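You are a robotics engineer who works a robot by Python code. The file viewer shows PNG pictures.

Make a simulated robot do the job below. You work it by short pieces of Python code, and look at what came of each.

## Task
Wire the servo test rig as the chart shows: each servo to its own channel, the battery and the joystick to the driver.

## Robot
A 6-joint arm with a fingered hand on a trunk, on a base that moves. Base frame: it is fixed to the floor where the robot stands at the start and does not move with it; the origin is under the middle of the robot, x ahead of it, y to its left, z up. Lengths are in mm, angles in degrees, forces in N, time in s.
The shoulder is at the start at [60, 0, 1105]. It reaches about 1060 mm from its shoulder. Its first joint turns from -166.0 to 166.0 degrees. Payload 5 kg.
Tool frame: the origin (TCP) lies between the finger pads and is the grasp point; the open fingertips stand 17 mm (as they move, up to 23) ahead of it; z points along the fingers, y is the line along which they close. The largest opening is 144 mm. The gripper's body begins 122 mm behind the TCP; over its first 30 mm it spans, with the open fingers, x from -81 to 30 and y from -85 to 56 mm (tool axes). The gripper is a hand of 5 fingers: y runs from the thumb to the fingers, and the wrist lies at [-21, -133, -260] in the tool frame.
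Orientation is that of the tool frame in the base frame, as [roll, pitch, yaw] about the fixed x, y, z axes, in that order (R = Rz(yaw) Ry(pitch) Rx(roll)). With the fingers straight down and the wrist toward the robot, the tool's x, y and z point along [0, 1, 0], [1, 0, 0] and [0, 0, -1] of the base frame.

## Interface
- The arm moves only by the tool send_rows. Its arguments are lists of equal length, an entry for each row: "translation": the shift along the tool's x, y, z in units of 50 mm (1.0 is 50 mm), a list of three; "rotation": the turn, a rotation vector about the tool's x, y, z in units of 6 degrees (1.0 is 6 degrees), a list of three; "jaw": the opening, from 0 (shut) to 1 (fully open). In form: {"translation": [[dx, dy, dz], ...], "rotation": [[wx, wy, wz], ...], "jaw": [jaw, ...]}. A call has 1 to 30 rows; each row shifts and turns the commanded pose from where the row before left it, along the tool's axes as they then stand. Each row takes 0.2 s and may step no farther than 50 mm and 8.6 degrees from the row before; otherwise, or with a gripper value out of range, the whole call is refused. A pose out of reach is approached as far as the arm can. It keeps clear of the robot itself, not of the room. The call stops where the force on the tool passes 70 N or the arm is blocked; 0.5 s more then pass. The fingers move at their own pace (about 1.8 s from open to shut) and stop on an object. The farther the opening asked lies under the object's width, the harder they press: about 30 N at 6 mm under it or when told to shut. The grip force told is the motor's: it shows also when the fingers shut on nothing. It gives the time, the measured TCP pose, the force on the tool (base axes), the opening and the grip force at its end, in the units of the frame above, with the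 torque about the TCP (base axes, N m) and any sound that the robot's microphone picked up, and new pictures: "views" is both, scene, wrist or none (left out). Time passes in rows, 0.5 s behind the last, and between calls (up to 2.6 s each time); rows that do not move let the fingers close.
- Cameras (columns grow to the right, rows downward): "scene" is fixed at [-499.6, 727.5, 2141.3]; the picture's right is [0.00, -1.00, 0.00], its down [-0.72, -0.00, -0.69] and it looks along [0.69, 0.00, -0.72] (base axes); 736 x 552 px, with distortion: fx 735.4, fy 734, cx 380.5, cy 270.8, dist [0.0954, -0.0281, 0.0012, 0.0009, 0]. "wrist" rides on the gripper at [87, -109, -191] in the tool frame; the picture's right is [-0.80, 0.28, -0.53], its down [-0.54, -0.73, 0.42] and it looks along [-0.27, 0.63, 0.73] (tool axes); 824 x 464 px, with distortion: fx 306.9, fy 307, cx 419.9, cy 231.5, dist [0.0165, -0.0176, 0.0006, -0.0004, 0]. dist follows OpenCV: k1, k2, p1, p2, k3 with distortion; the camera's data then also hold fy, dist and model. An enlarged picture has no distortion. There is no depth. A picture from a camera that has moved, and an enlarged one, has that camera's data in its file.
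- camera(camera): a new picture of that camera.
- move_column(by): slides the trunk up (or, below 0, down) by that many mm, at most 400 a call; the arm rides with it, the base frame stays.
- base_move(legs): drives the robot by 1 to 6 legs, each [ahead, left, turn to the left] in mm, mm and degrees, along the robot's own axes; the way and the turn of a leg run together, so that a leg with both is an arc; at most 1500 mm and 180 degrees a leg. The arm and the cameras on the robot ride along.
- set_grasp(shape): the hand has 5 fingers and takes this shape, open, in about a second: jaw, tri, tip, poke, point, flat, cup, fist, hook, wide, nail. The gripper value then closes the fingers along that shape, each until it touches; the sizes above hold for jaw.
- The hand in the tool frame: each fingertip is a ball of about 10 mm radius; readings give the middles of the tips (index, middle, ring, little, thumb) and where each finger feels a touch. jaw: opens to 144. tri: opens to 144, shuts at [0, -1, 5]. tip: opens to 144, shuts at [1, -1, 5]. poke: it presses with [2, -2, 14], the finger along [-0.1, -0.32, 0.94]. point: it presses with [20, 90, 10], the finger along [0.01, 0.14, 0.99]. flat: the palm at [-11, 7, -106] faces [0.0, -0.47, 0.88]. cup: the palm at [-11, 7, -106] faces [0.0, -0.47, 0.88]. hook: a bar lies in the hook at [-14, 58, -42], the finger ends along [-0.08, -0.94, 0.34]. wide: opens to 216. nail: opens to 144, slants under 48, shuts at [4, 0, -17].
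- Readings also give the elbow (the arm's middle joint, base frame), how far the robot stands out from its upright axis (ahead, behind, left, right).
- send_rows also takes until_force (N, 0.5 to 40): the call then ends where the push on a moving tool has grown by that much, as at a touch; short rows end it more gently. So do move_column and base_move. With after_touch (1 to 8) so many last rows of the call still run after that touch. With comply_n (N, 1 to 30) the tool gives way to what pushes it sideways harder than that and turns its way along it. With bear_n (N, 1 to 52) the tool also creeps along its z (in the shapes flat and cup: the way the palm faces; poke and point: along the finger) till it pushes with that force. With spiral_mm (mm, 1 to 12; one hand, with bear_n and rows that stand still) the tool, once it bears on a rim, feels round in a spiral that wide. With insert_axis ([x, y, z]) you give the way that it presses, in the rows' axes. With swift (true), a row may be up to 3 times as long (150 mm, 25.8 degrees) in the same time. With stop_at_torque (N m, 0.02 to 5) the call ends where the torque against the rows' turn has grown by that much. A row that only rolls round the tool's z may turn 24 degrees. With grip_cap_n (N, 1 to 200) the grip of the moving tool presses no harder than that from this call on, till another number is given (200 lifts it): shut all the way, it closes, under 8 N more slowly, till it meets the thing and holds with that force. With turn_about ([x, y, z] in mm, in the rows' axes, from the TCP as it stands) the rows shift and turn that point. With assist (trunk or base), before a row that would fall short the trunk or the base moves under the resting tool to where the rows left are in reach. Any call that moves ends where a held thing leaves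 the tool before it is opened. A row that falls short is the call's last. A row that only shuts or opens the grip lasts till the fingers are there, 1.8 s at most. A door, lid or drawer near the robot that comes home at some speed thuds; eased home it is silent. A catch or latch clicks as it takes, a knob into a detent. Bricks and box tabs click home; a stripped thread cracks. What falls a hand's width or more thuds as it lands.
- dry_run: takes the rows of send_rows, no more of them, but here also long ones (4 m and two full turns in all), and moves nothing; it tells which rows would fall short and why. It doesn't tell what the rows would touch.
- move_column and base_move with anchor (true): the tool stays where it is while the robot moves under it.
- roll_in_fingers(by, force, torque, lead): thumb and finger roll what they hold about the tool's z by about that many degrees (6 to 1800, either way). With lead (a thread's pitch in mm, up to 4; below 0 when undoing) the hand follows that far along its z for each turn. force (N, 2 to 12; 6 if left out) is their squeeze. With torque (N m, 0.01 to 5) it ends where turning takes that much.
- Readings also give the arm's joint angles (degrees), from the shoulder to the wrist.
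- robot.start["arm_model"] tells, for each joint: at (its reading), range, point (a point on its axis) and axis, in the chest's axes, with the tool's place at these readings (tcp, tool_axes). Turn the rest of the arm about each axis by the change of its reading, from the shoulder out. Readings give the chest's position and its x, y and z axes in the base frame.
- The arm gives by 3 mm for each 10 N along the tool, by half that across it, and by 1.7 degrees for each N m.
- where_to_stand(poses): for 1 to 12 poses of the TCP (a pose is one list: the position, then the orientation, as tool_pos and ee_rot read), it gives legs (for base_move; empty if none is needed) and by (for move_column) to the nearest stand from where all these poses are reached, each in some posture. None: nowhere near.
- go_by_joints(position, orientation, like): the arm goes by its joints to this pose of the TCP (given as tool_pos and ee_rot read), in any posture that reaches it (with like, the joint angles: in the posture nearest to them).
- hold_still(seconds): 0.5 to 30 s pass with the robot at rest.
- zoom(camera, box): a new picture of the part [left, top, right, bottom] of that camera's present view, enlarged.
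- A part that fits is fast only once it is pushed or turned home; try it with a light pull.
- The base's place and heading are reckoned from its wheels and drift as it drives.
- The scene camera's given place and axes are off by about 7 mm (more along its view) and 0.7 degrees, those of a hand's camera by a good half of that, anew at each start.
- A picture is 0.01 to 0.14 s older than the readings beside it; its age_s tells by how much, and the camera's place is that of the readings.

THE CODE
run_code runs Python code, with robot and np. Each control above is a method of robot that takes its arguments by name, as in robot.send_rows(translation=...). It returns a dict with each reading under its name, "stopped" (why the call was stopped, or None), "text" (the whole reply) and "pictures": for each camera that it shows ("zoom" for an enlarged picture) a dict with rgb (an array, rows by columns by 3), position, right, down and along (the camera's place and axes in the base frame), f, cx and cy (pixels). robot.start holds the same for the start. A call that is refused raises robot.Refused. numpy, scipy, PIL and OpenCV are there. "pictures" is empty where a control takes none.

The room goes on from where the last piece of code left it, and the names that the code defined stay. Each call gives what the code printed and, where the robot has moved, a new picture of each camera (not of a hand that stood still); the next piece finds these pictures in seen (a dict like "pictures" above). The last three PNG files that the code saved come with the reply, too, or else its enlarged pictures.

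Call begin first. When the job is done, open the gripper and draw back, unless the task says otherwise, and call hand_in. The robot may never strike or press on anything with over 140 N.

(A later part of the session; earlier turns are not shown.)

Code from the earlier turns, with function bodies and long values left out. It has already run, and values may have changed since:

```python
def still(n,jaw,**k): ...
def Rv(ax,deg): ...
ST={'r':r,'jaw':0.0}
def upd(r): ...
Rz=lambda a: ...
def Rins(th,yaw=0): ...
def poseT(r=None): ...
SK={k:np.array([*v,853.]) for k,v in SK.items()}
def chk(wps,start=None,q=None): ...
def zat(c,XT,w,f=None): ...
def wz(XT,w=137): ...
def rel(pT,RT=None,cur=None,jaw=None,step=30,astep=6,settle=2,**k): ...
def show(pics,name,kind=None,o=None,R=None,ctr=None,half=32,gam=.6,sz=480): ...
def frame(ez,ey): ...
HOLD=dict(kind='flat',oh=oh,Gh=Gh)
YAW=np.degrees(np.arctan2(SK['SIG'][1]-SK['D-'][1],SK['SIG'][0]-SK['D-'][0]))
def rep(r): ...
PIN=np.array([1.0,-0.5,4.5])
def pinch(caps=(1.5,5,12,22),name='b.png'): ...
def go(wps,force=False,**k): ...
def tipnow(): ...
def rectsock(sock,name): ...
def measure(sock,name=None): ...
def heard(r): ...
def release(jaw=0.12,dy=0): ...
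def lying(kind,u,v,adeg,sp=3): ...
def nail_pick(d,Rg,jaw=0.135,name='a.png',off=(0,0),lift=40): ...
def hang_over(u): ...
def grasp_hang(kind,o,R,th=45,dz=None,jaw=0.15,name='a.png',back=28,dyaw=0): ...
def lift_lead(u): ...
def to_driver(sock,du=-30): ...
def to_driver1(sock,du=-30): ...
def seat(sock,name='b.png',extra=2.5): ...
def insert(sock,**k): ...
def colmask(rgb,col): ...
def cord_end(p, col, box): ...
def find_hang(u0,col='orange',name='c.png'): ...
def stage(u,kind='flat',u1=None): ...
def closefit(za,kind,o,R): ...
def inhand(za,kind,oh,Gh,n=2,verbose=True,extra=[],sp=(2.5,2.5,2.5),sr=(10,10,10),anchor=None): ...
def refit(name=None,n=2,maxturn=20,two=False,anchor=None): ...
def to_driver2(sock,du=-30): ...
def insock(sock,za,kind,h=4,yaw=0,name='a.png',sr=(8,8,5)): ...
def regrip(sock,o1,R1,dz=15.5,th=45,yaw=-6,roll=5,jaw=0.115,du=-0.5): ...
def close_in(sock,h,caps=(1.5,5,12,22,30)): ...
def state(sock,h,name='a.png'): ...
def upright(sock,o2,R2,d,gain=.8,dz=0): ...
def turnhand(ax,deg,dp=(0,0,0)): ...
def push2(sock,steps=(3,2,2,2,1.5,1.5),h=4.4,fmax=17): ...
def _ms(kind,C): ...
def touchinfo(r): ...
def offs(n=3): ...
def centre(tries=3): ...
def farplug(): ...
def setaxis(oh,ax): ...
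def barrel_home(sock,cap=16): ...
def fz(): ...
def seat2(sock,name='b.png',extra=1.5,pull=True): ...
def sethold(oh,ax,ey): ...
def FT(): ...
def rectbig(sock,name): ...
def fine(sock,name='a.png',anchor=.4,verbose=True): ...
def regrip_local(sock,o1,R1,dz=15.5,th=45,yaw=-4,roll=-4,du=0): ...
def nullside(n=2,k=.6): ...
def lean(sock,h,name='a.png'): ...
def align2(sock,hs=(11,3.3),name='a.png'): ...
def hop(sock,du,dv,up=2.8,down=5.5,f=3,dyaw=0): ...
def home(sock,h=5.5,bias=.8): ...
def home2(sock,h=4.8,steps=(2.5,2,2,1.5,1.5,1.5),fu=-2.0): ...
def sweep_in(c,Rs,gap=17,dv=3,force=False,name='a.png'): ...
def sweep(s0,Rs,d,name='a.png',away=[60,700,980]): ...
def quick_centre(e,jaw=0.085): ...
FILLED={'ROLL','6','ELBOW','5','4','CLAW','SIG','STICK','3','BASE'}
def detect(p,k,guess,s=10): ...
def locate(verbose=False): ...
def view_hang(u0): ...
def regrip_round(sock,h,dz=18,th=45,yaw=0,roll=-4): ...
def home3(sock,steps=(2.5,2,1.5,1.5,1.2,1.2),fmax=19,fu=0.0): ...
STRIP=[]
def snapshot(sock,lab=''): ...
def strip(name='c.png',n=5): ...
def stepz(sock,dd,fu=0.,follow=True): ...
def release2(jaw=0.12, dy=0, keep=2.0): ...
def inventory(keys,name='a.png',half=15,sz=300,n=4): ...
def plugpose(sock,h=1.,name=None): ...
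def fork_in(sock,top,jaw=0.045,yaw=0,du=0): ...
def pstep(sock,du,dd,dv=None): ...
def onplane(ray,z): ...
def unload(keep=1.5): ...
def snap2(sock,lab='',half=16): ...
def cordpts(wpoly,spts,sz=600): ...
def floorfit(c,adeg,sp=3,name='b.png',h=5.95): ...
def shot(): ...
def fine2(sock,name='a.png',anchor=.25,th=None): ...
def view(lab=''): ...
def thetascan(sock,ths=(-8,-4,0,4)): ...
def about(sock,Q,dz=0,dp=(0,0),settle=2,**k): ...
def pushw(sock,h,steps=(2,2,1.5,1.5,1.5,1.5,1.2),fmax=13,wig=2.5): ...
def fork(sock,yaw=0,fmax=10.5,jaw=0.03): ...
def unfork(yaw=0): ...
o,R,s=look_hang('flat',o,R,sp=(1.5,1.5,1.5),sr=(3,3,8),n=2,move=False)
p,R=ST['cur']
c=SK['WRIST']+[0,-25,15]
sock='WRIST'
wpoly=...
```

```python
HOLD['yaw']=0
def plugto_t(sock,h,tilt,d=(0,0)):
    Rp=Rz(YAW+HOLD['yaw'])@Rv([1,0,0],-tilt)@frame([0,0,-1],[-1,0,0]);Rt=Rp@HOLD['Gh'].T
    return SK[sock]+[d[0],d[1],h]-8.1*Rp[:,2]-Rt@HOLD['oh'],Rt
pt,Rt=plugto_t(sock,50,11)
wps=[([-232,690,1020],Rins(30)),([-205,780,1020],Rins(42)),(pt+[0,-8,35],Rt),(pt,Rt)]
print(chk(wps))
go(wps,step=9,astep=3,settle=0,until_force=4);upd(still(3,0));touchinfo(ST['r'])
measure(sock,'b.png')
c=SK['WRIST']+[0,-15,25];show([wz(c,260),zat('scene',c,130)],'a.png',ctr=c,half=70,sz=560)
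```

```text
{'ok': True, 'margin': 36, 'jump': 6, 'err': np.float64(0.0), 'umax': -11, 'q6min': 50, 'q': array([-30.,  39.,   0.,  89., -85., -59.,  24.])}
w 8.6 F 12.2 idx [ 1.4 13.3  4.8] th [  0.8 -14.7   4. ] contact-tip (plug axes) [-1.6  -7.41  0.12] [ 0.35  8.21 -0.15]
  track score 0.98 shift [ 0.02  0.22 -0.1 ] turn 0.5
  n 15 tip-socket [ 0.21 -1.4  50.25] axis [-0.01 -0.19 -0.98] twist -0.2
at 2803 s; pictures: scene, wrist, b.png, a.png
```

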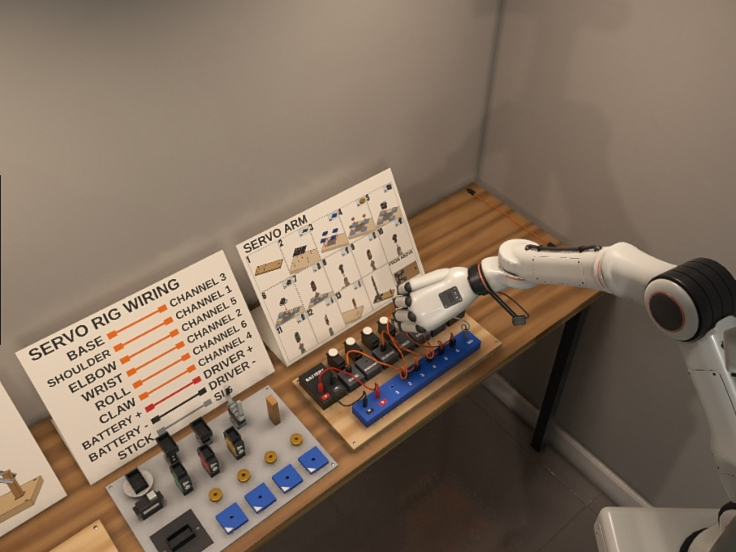

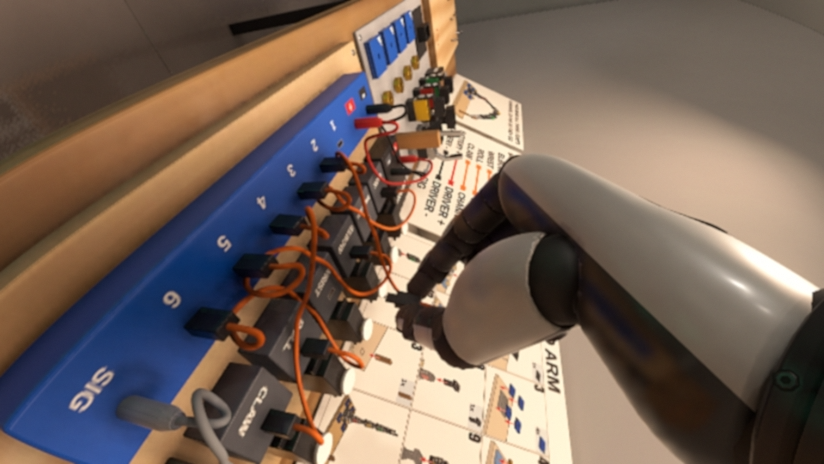

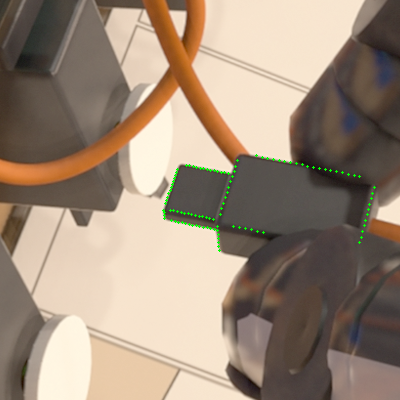

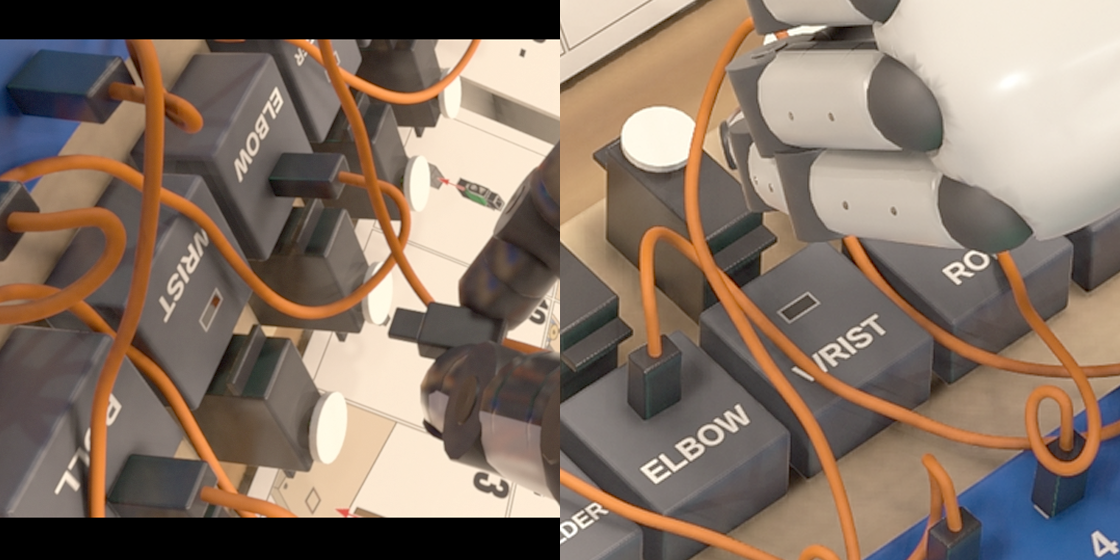

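```python
go([plugto_t(sock,22,11)],step=5,astep=2,settle=2,until_force=3);fine2(sock,None)
go([plugto_t(sock,4,11)],step=3,astep=2,settle=2,until_force=3);print(FT())
c0=ST['cur'];locate();c=SK['WRIST']+[0,-5,15];show([wz(c,220)],'b.png',ctr=c,half=45,sz=560)
fine2(sock);touchinfo(ST['r'])
```

```text
fine tip [ 0.15  0.78 21.02] axis [-0.03 -0.16 -0.99] twist/score [(9.2, 0.97), (9.2, 0.97), (9.2, 0.97), (6.0, 0.96), (6.0, 0.96)] n 14
[ 0.01 -0.01 -0.05]
fine tip [ 0.95 -0.38  4.38] axis [-0.01 -0.19 -0.98] twist/score [(-2.6, 0.97), (-2.9, 0.97), (-2.7, 0.97), (-2.7, 0.97), (-8.5, 0.97)] n 15
w 8.6 F 12.0 idx [ 1.4 13.3  4.8] th [  0.8 -14.7   4. ] contact-tip (plug axes) [-0.62 -7.03 -0.17] [-0.13  9.3  -0.15]
at 2806 s; pictures: scene, wrist, b.png, a.png
```

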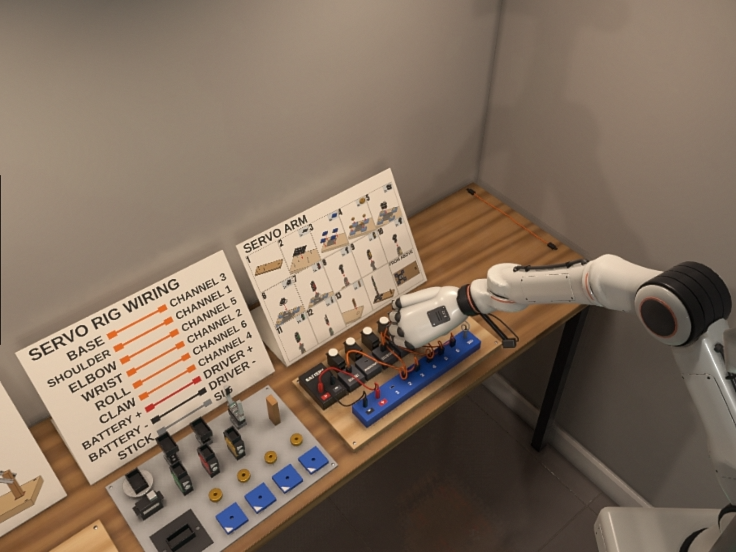

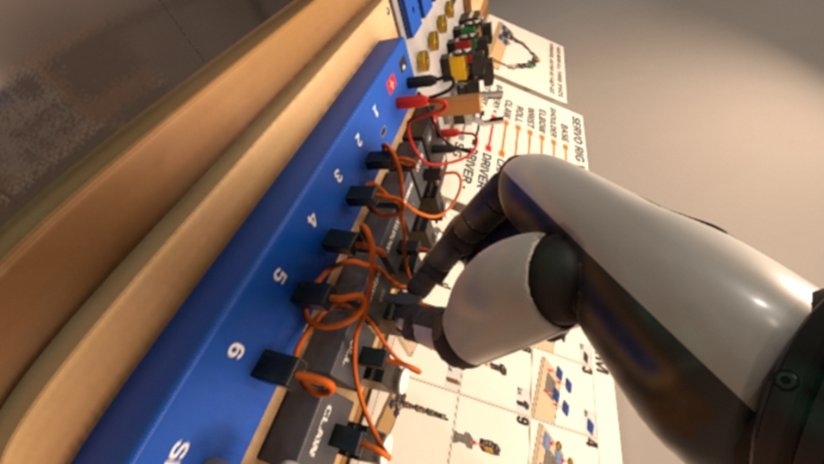

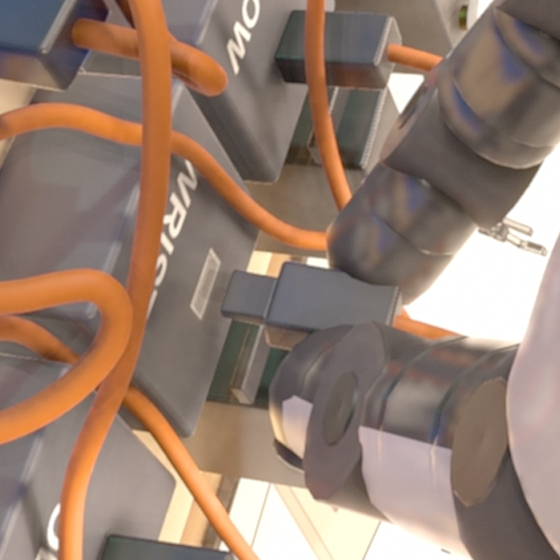

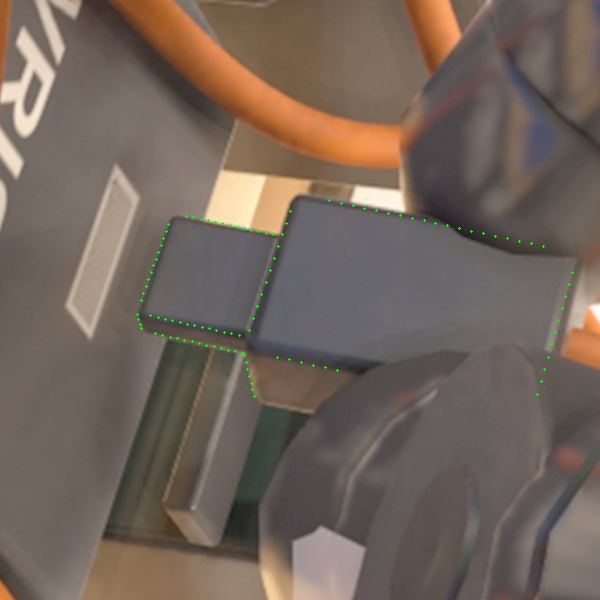

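```python
go([plugto_t(sock,3,11)],step=2,astep=1.2,settle=2,until_force=3);fine2(sock,None)
p,R=ST['cur'];e=SK[sock]+[0,0.1,0]-tipnow();print(e)
rel(p+[e[0],e[1],e[2]+1.5],R,step=1,settle=2);p,R=ST['cur']
r=rel(p+[0,0,-5.5],R,step=.6,settle=0,until_force=2.5);rep(r)
rectbig(sock,'c.png');print('tip by hand pose',tipnow()-SK[sock],'PIN',ST['cur'][0]+ST['cur'][1]@PIN-SK[sock]);rectsock(sock,'b.png')
```

```text
fine tip [-0.38  0.03  2.79] axis [-0.01 -0.2  -0.98] twist/score [(-0.4, 0.98), (-0.1, 0.97), (-0.2, 0.97), (0.5, 0.97), (-5.8, 0.96)] n 13
[ 0.38  0.07 -2.79]
STOP stopped in row 10: the force on the tool changed by as much as was asked; the commanded pose now lies on the row's line, as far along as the tool got
{'contact_force': [0.0, 0.3, 2.2], 'touch': [[0.9, 5.8, 6.1], None, None, None, [1.2, -5.5, 4.1]], 'width': 7.2, 'gripper_force': 12.1} [] stopped in row 10: the force on the tool changed by as much as was asked; the commanded pose now lies on the row's line, as far along as the tool got
tip by hand pose [-0.15 -0.74 -1.45] PIN [-0.38  3.74 21.29]
at 2811 s; pictures: scene, wrist, c.png, b.png
```

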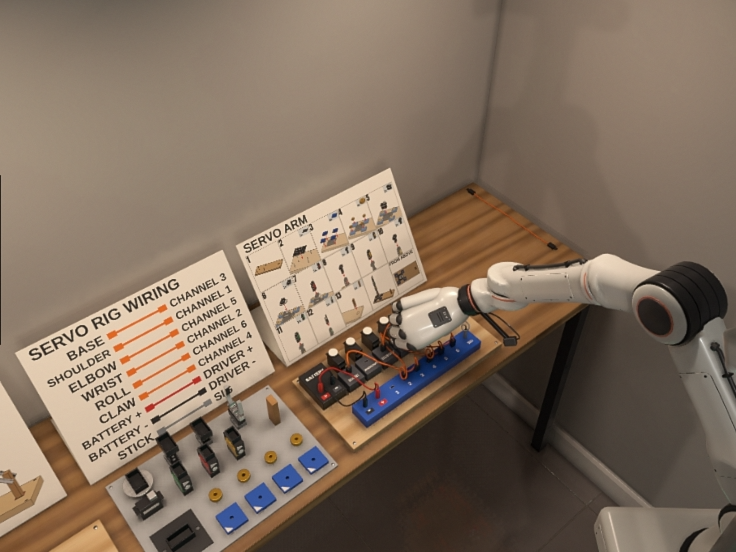

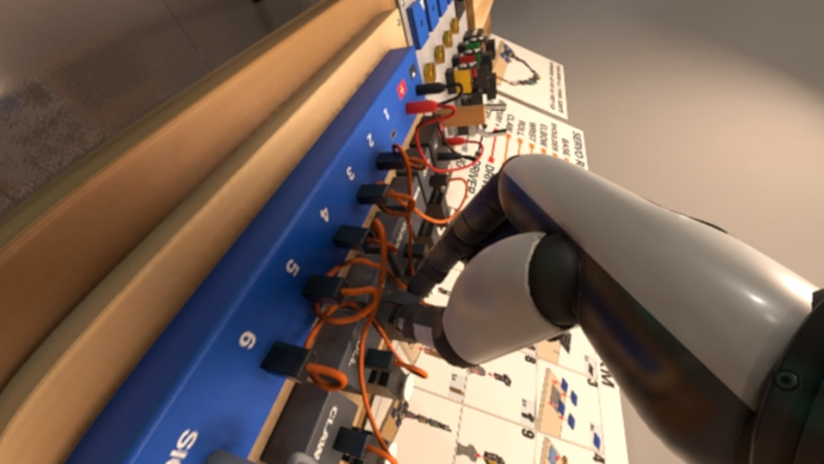

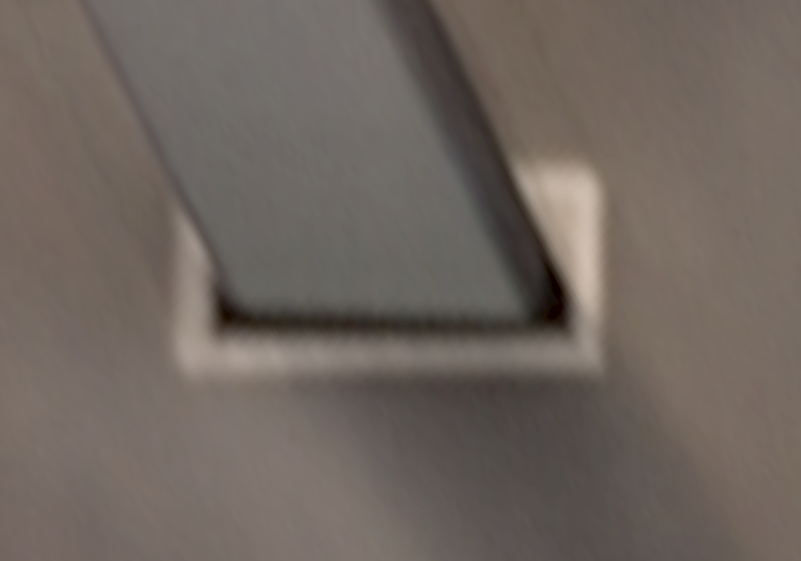

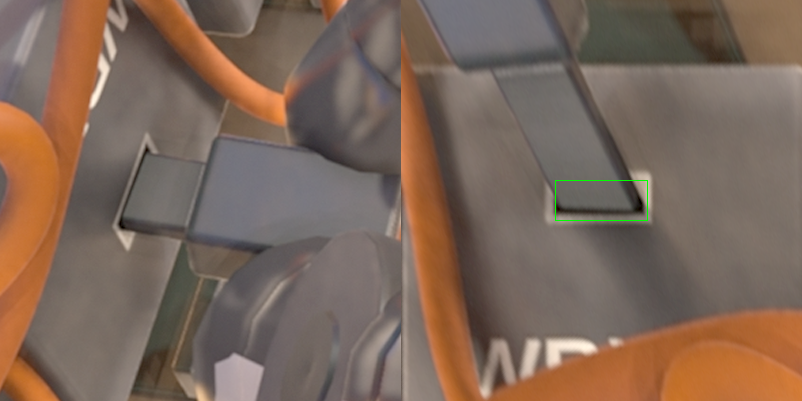

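```python
STRIP.clear()
for i in range(3):
    p,R=ST['cur'];r=rel(p+[0.1,-1.45,-.25],R,step=.5,settle=3);c0=ST['cur'];p,R=locate();print(FT(),'PIN',p+R@PIN-SK[sock]);ST['cur']=c0
    snap2(sock,'%d'%i)
a,h,d_=lean(sock,6.5,name='a.png');strip(n=3)
```

```text
[0.58 0.36 2.  ] PIN [-0.31  3.34 21.45]
[-0.04  0.85  2.11] PIN [-0.14  1.82 21.61]
[-0.86  1.63  1.93] PIN [ 0.44  0.05 21.56]
lean -1.5 (tip to the right +) h 7.1 s 0.96 pinch [ -0.13  -0.19 -14.48] F [-0.86  1.63  1.93] idx [0.6, 14.6, 5.5] th [0.7, -13.9, 4.0] []
at 2815 s; pictures: scene, wrist, a.png, c.png
```

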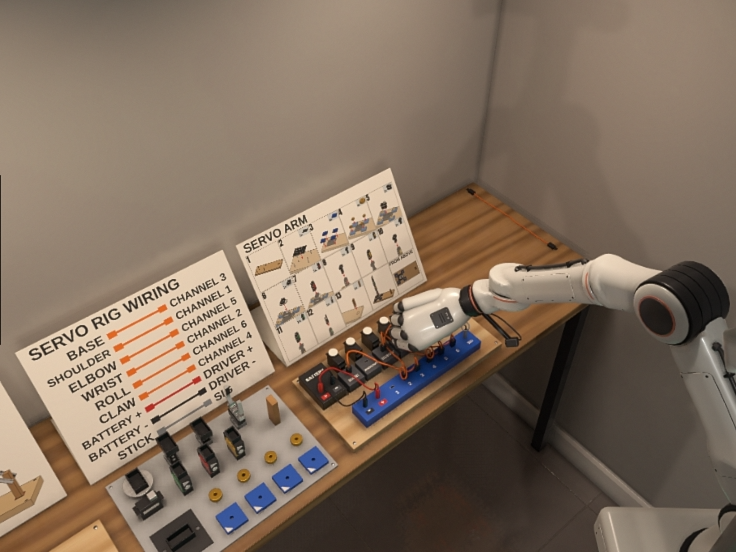

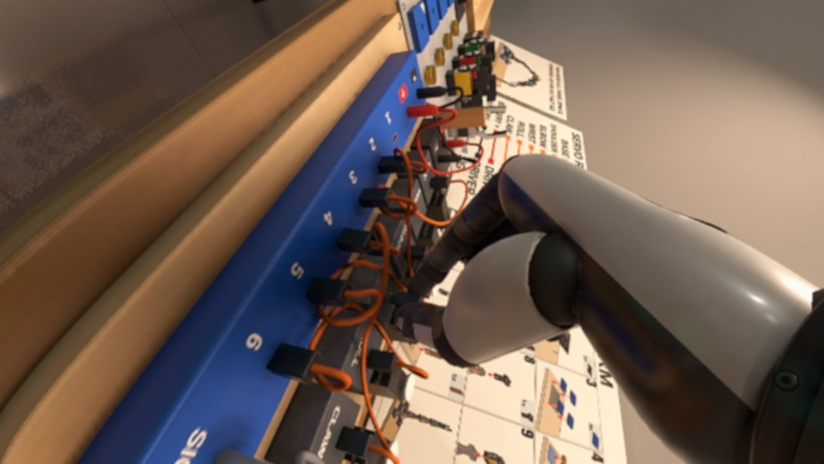

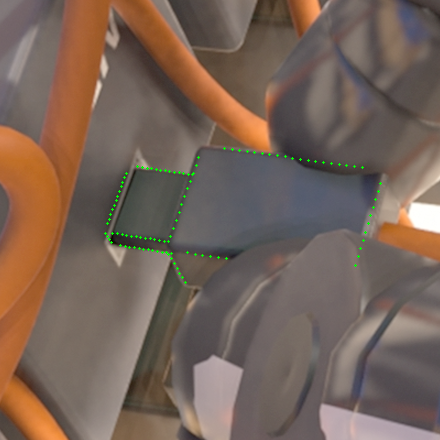

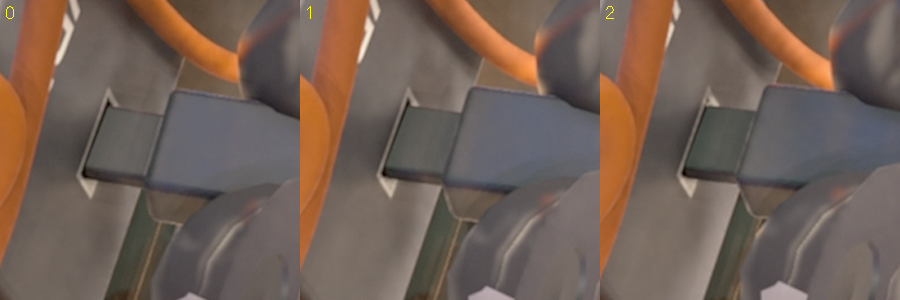

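```python
import inspect
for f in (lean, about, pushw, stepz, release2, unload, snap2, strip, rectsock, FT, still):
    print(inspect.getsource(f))
print(sock, HOLD if 'HOLD' in globals() else None)
print(lean(sock,7.1))
```

```text
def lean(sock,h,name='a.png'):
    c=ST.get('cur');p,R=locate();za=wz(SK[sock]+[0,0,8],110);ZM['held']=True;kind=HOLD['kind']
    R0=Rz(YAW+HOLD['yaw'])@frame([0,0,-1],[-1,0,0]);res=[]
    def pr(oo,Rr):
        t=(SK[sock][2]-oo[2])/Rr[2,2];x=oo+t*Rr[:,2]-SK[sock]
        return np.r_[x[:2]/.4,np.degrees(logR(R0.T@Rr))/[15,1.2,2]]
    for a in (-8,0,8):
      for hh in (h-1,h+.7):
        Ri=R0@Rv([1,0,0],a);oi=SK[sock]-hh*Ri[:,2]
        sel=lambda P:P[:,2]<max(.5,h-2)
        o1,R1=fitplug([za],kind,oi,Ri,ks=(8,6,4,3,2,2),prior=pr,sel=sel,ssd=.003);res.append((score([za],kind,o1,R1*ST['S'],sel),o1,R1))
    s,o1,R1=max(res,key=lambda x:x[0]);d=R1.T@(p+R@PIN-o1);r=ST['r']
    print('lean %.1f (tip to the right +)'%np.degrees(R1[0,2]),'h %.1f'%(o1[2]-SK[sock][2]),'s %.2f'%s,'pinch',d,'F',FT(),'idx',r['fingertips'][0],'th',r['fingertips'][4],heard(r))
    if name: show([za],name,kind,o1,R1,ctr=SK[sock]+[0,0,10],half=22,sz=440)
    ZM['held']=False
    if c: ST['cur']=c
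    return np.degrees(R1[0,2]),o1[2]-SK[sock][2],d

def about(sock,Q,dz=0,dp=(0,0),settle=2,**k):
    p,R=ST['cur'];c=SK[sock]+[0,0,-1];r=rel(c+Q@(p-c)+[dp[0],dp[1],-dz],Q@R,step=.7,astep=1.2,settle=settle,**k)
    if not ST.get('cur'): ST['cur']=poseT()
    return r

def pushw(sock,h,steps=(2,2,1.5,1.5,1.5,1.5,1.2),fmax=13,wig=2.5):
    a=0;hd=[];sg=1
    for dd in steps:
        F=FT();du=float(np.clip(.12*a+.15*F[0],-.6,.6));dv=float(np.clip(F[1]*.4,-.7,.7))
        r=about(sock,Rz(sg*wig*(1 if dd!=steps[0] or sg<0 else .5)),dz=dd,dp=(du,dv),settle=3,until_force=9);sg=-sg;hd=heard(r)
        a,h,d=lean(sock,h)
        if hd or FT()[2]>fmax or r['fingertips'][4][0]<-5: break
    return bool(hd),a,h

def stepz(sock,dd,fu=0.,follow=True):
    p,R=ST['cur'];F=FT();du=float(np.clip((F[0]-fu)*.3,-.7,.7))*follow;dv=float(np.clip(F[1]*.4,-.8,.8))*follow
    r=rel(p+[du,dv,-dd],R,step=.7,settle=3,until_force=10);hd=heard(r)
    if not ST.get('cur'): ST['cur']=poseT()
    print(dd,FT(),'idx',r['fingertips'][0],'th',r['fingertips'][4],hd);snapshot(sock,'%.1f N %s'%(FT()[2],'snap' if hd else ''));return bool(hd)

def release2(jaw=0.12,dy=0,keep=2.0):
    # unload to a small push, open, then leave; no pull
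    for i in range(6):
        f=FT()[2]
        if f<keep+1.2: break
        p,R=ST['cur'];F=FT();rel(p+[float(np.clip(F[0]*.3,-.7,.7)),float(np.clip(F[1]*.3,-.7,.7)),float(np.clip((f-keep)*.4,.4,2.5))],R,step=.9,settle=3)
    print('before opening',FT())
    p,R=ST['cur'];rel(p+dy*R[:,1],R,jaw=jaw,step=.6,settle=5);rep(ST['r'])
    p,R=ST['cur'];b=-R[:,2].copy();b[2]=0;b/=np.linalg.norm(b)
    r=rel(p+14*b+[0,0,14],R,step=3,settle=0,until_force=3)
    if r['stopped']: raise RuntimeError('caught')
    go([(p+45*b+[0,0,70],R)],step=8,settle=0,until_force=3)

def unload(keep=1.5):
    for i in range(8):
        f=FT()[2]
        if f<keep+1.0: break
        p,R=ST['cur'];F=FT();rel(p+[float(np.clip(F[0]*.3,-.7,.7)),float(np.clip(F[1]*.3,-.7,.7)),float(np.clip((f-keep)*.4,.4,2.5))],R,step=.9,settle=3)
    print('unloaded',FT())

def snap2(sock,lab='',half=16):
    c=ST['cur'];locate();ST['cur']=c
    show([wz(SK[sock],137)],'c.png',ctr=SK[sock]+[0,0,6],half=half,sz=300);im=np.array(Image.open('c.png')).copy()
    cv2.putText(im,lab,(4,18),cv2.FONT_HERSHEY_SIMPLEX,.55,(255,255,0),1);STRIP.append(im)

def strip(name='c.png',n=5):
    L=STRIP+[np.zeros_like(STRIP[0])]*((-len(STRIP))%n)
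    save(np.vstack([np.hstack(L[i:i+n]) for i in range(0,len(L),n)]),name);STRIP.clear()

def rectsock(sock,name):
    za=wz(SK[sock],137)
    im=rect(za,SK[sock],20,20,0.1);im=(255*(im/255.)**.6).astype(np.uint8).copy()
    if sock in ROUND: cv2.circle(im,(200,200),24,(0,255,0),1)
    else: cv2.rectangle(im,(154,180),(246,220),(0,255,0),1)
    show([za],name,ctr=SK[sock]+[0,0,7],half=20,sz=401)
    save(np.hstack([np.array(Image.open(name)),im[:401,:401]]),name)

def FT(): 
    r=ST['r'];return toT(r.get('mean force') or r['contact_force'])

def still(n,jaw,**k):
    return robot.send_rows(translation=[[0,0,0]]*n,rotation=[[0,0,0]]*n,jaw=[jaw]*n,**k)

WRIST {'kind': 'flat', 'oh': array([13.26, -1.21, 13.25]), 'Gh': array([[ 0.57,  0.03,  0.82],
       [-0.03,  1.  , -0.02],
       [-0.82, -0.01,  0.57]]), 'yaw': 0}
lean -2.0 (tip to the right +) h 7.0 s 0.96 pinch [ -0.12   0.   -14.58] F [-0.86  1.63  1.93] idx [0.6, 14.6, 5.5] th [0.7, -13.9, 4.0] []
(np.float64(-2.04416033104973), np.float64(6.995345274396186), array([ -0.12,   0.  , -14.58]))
at 2815 s; pictures: a.png
```

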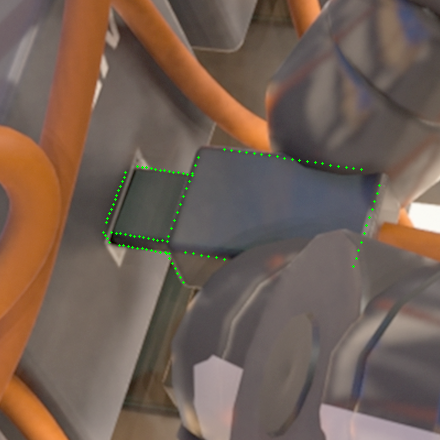

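```python
h=7.0
for i,ang in enumerate((4,-8,8,-8,4)):
    F=FT();dz=.7 if F[2]<3.2 else 0.1
    r=about(sock,Rz(ang),dz=dz,dp=(float(np.clip(F[0]*.2,-.4,.4)),float(np.clip(F[1]*.25,-.5,.5))),settle=3,until_force=6)
    a,h,d=lean(sock,h)
    if h<5.8: print('in after',i,ang);break
```

```text
lean -0.4 (tip to the right +) h 6.9 s 0.97 pinch [ -0.33   0.37 -14.2 ] F [-0.08  0.67  3.76] idx [1.9, 13.5, 5.7] th [0.3, -14.1, 3.8] []
lean -1.2 (tip to the right +) h 6.6 s 0.97 pinch [ -0.2    0.37 -14.37] F [-0.68  1.25  3.28] idx [1.9, 13.5, 5.7] th [0.4, -13.7, 4.3] []
lean 1.2 (tip to the right +) h 6.1 s 0.97 pinch [ -0.34  -0.24 -14.85] F [0.43 1.   3.55] idx [1.8, 13.0, 6.1] th [0.4, -13.7, 4.3] []
lean -0.8 (tip to the right +) h 6.0 s 0.96 pinch [ -0.03   0.26 -14.47] F [-0.39  0.74  3.41] idx [1.8, 13.0, 6.1] th [0.4, -13.7, 4.3] []
lean 0.8 (tip to the right +) h 6.1 s 0.96 pinch [ -0.93   0.11 -14.43] F [0.08 0.51 3.37] idx [1.8, 13.0, 6.1] th [0.4, -13.7, 4.3] []
at 2825 s; pictures: scene, wrist, a.png
```

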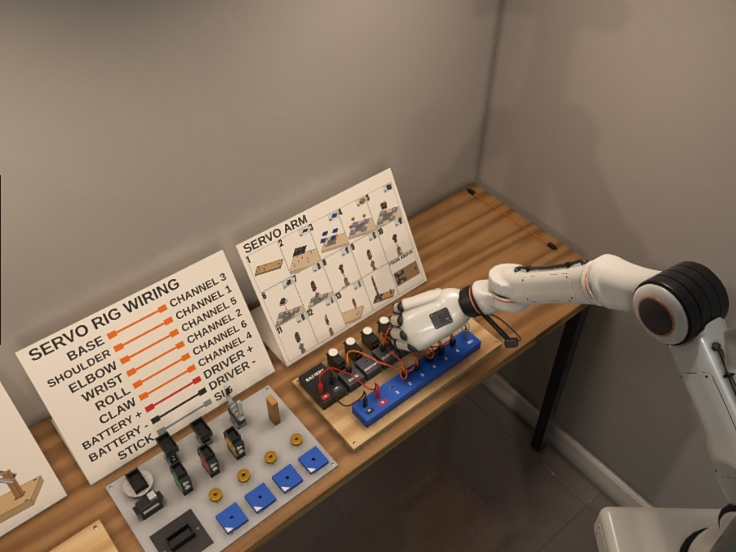

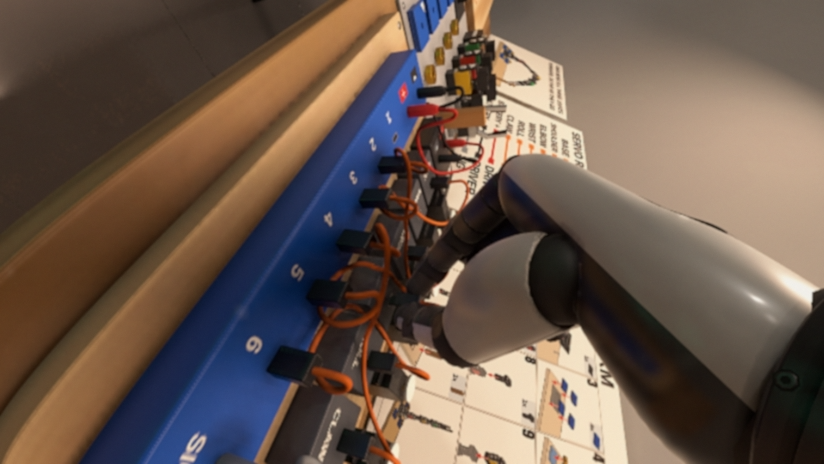

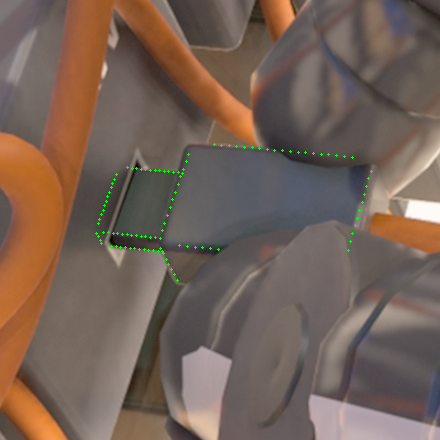

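```python
for cap in (18,26):
    r=still(3,0,grip_cap_n=cap);upd(r) 
    print(cap,FT(),r['fingertips'][0],r['fingertips'][4])
a,h,d=lean(sock,h)
```

```text
18 [0.34 0.56 3.51] [3.0, 12.7, 5.8] [1.8, -14.4, 3.5]
26 [-0.4   0.82  3.23] [1.8, 11.8, 4.9] [1.1, -14.3, 3.7]
lean -0.8 (tip to the right +) h 5.6 s 0.93 pinch [ -0.47   0.41 -14.33] F [-0.4   0.82  3.23] idx [1.8, 11.8, 4.9] th [1.1, -14.3, 3.7] []
at 2826 s; pictures: scene, wrist, a.png
```

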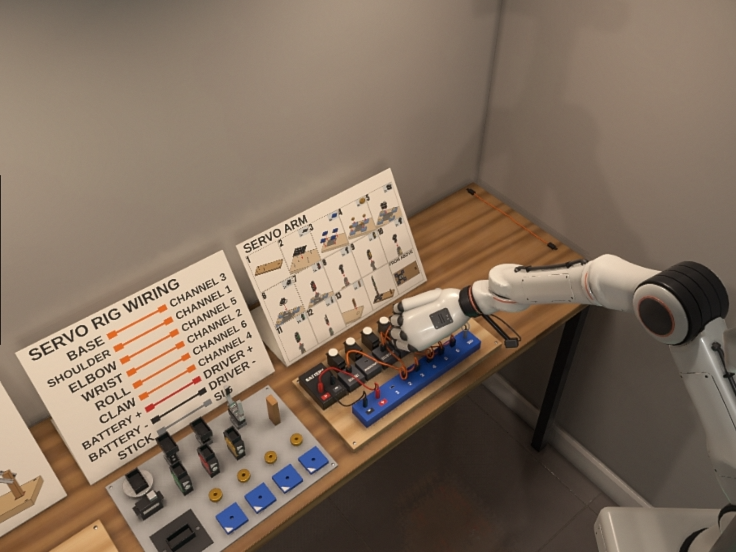

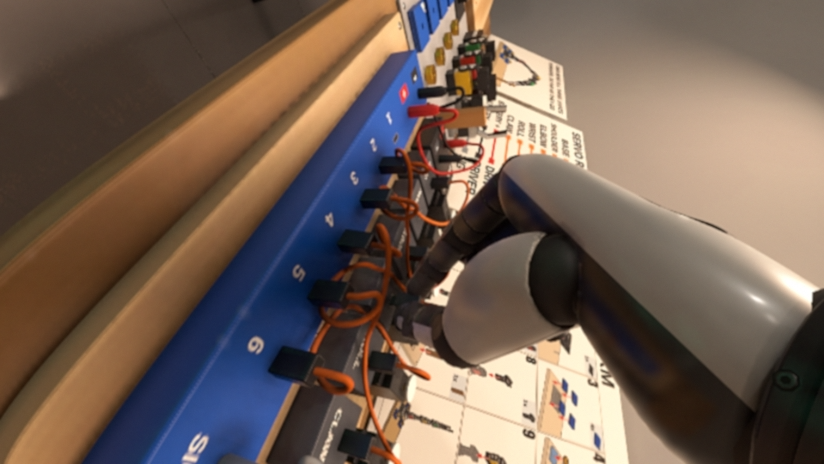

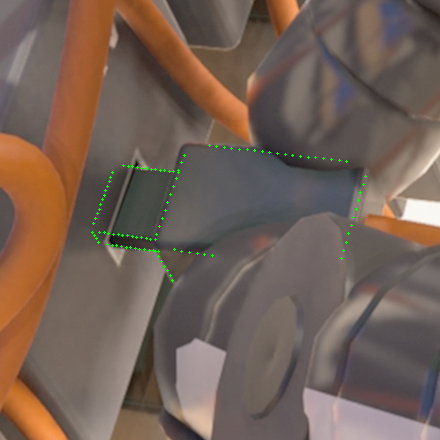

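```python
ok,a,h=pushw(sock,h);print(ok,a,h)
```

```text
lean -2.1 (tip to the right +) h 5.7 s 0.93 pinch [ -0.54   0.33 -13.91] F [0.87 0.31 5.22] idx [0.8, 12.4, 6.2] th [1.1, -14.3, 3.7] []
lean -1.5 (tip to the right +) h 5.7 s 0.93 pinch [ -1.03   0.6  -13.27] F [ 1.6  -0.72  6.47] idx [0.8, 12.4, 6.2] th [1.1, -14.3, 3.7] []
lean -1.5 (tip to the right +) h 4.8 s 0.93 pinch [ -0.7    0.51 -12.99] F [ 0.48 -0.55  8.4 ] idx [0.8, 12.4, 6.2] th [0.1, -12.4, 2.7] []
lean -0.6 (tip to the right +) h 4.5 s 0.93 pinch [ -0.68   0.18 -12.96] F [-0.17 -0.57  8.74] idx [0.8, 12.4, 6.2] th [0.1, -12.4, 2.7] []
lean -1.9 (tip to the right +) h 1.7 s 0.90 pinch [ -0.37   0.33 -13.5 ] F [-0.07  0.03  6.67] idx [0.8, 12.4, 6.2] th [1.0, -12.9, 2.6] ['heard: snap']
True -1.9418858723655434 1.713258691476426
at 2834 s; pictures: scene, wrist, a.png
```

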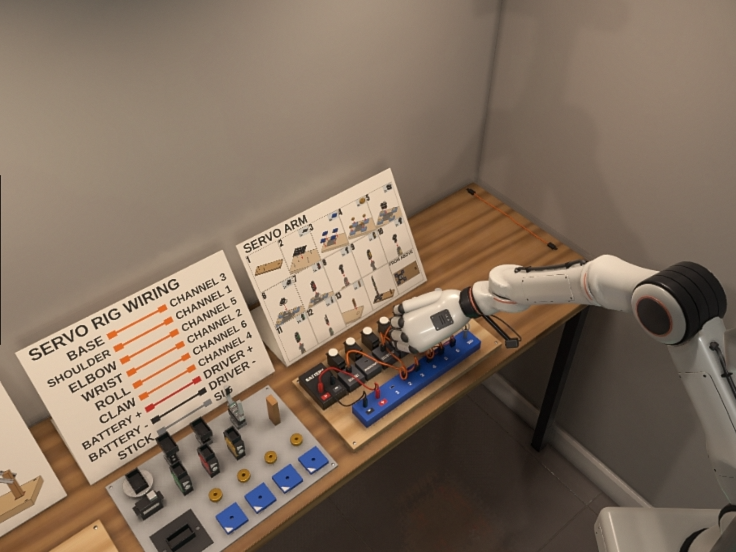

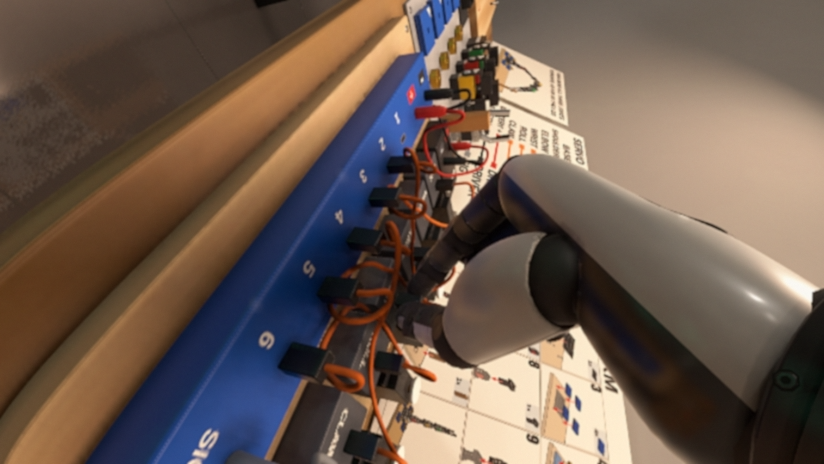

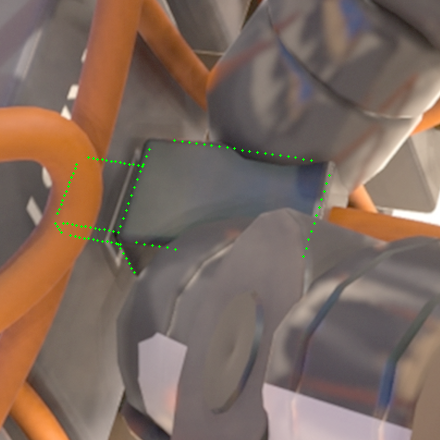

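```python
for dd in (1.5,1.2,1.0):
    r=about(sock,Rz(1.5 if dd!=1.2 else -2.5),dz=dd,dp=(0,0),settle=3,until_force=8)
    a,h,d=lean(sock,max(h-1,0.3))
    if FT()[2]>10: break
```

```text
lean -3.2 (tip to the right +) h 0.5 s 0.93 pinch [ -0.04   0.3  -13.5 ] F [-0.15  0.37  8.06] idx [0.8, 12.4, 6.2] th [1.0, -12.9, 2.6] []
lean -3.4 (tip to the right +) h 0.3 s 0.95 pinch [ -0.62   0.5  -13.31] F [ 0.92 -1.04 10.28] idx [0.8, 12.4, 6.2] th [1.0, -12.9, 2.6] []
at 2836 s; pictures: scene, wrist, a.png
```

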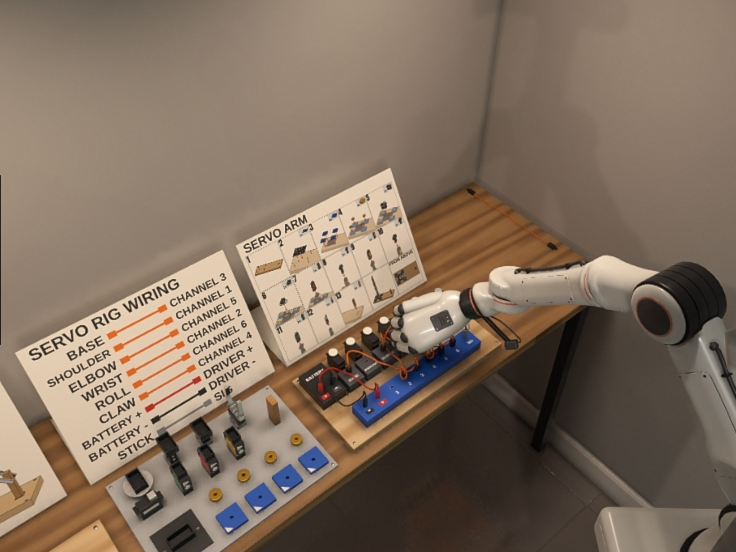

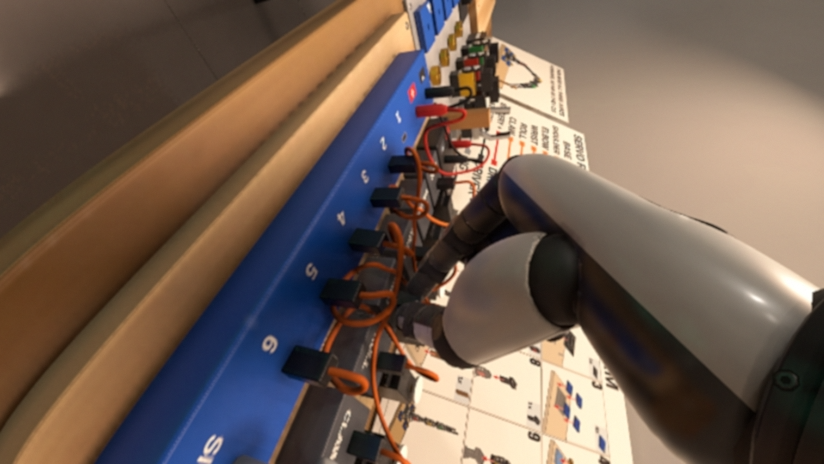

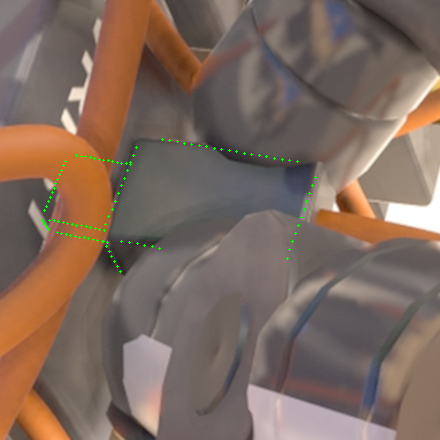

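```python
release2(jaw=0.115);FILLED.add('WRIST')
print(poseT()[0])
```

```text
before opening [-0.4   0.48  1.74]
{'contact_force': [-0.4, 0.5, 0.0], 'touch': None, 'width': 17.7, 'gripper_force': 0.0} [] None
[-173.83  804.46  951.6 ]
at 2848 s; pictures: scene, wrist
```

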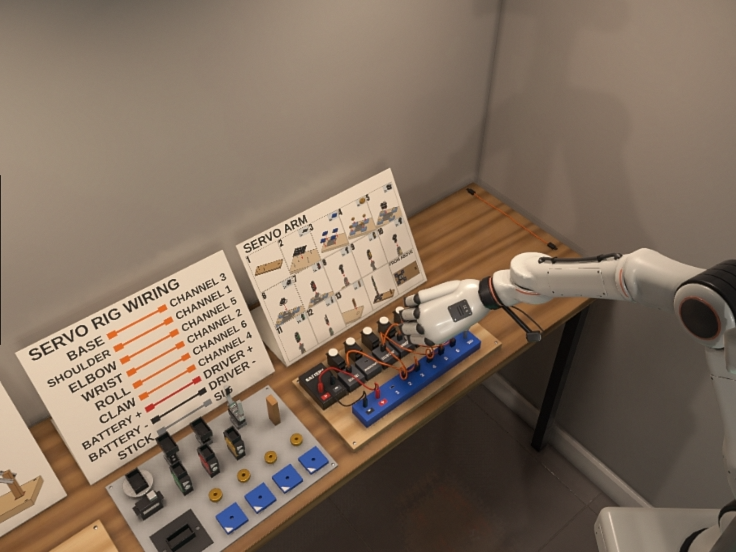

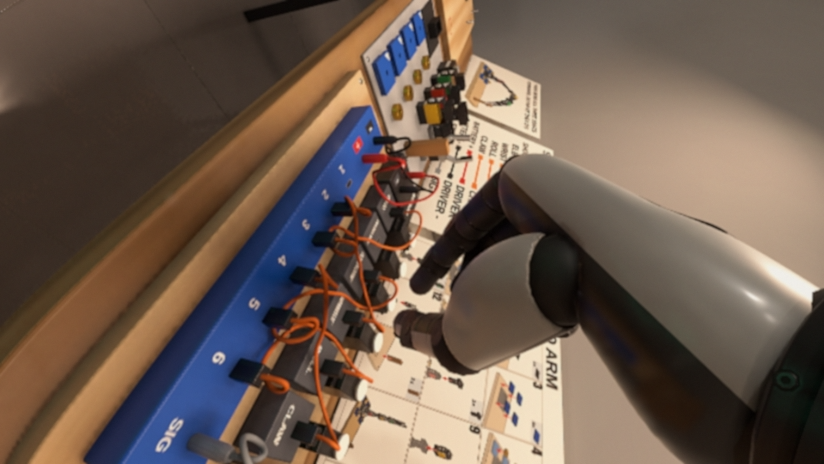

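```python
go([((-160,740,990),Rins(50))],step=15)
inventory(['2','3','4','5','6','SIG','WRIST','ELBOW','ROLL','CLAW','BASE','SHOULDER'])
```

```text
at 2850 s; pictures: scene, wrist, a.png
```

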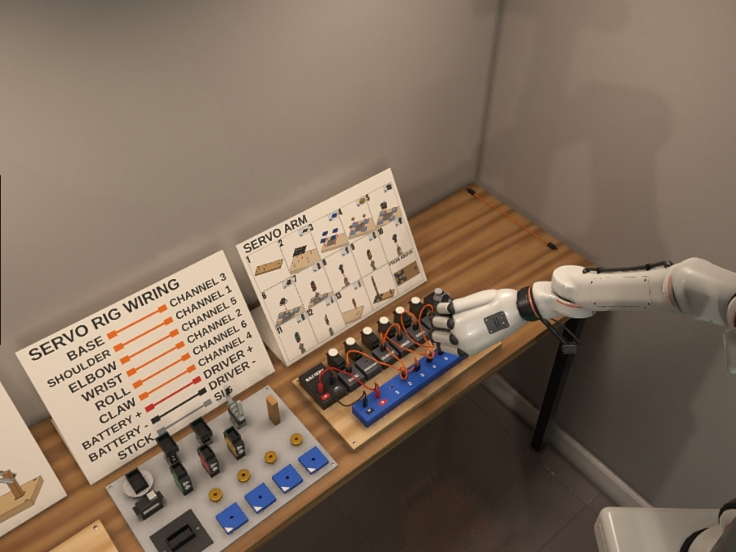

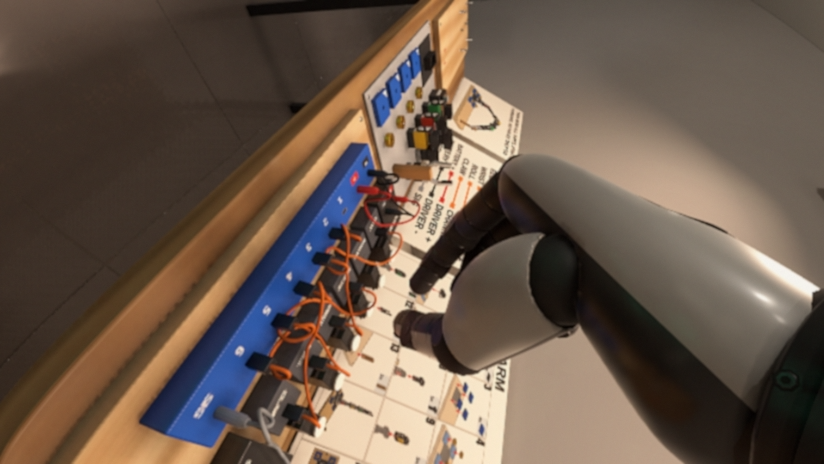

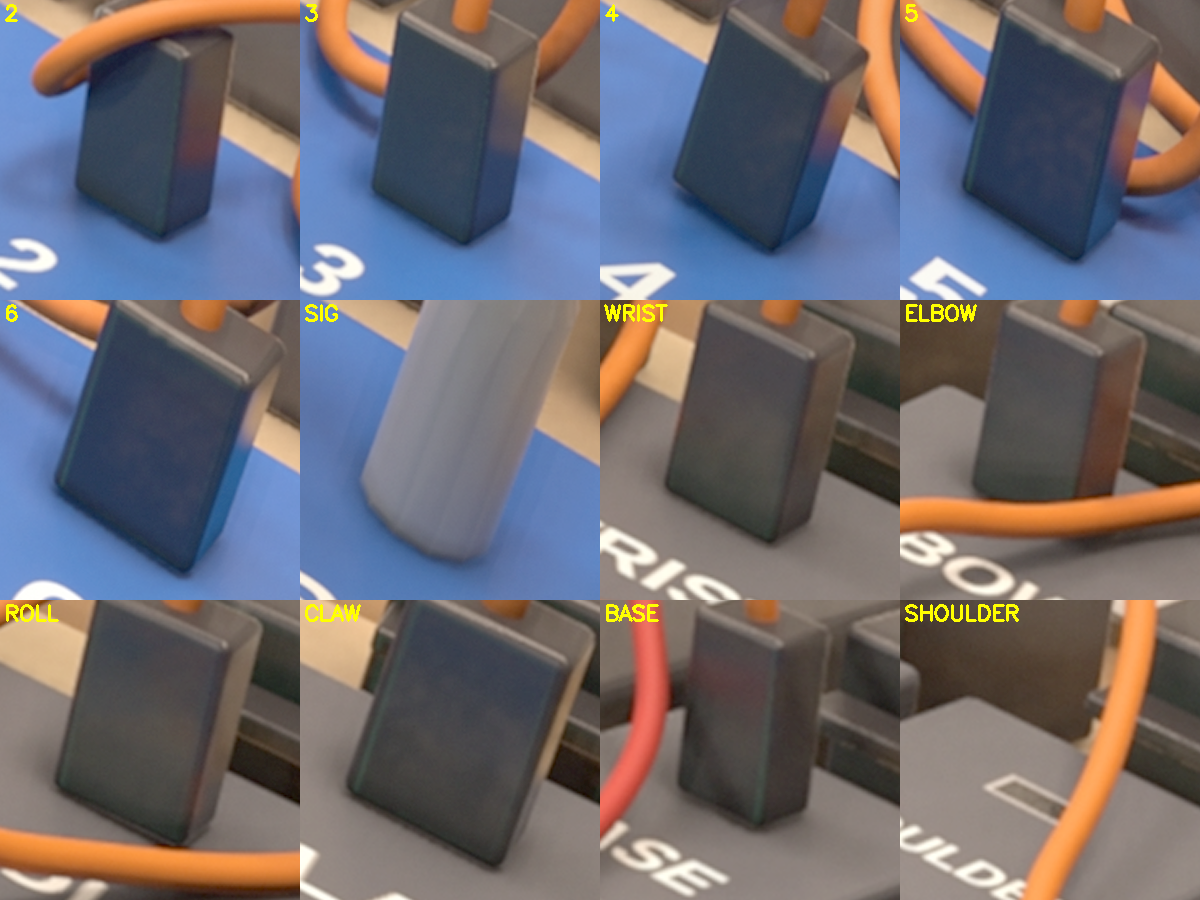

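```python
go([((-240,720,1010),Rins(50))],step=15)
locate()
c=(SK['1']+SK['SHOULDER'])/2+[10,0,15]
za=wz(c,200);show([za],'a.png',ctr=c,half=85,sz=900)
zs=zat(c,120) if False else None
```

```text
at 2851 s; pictures: scene, wrist, a.png
```

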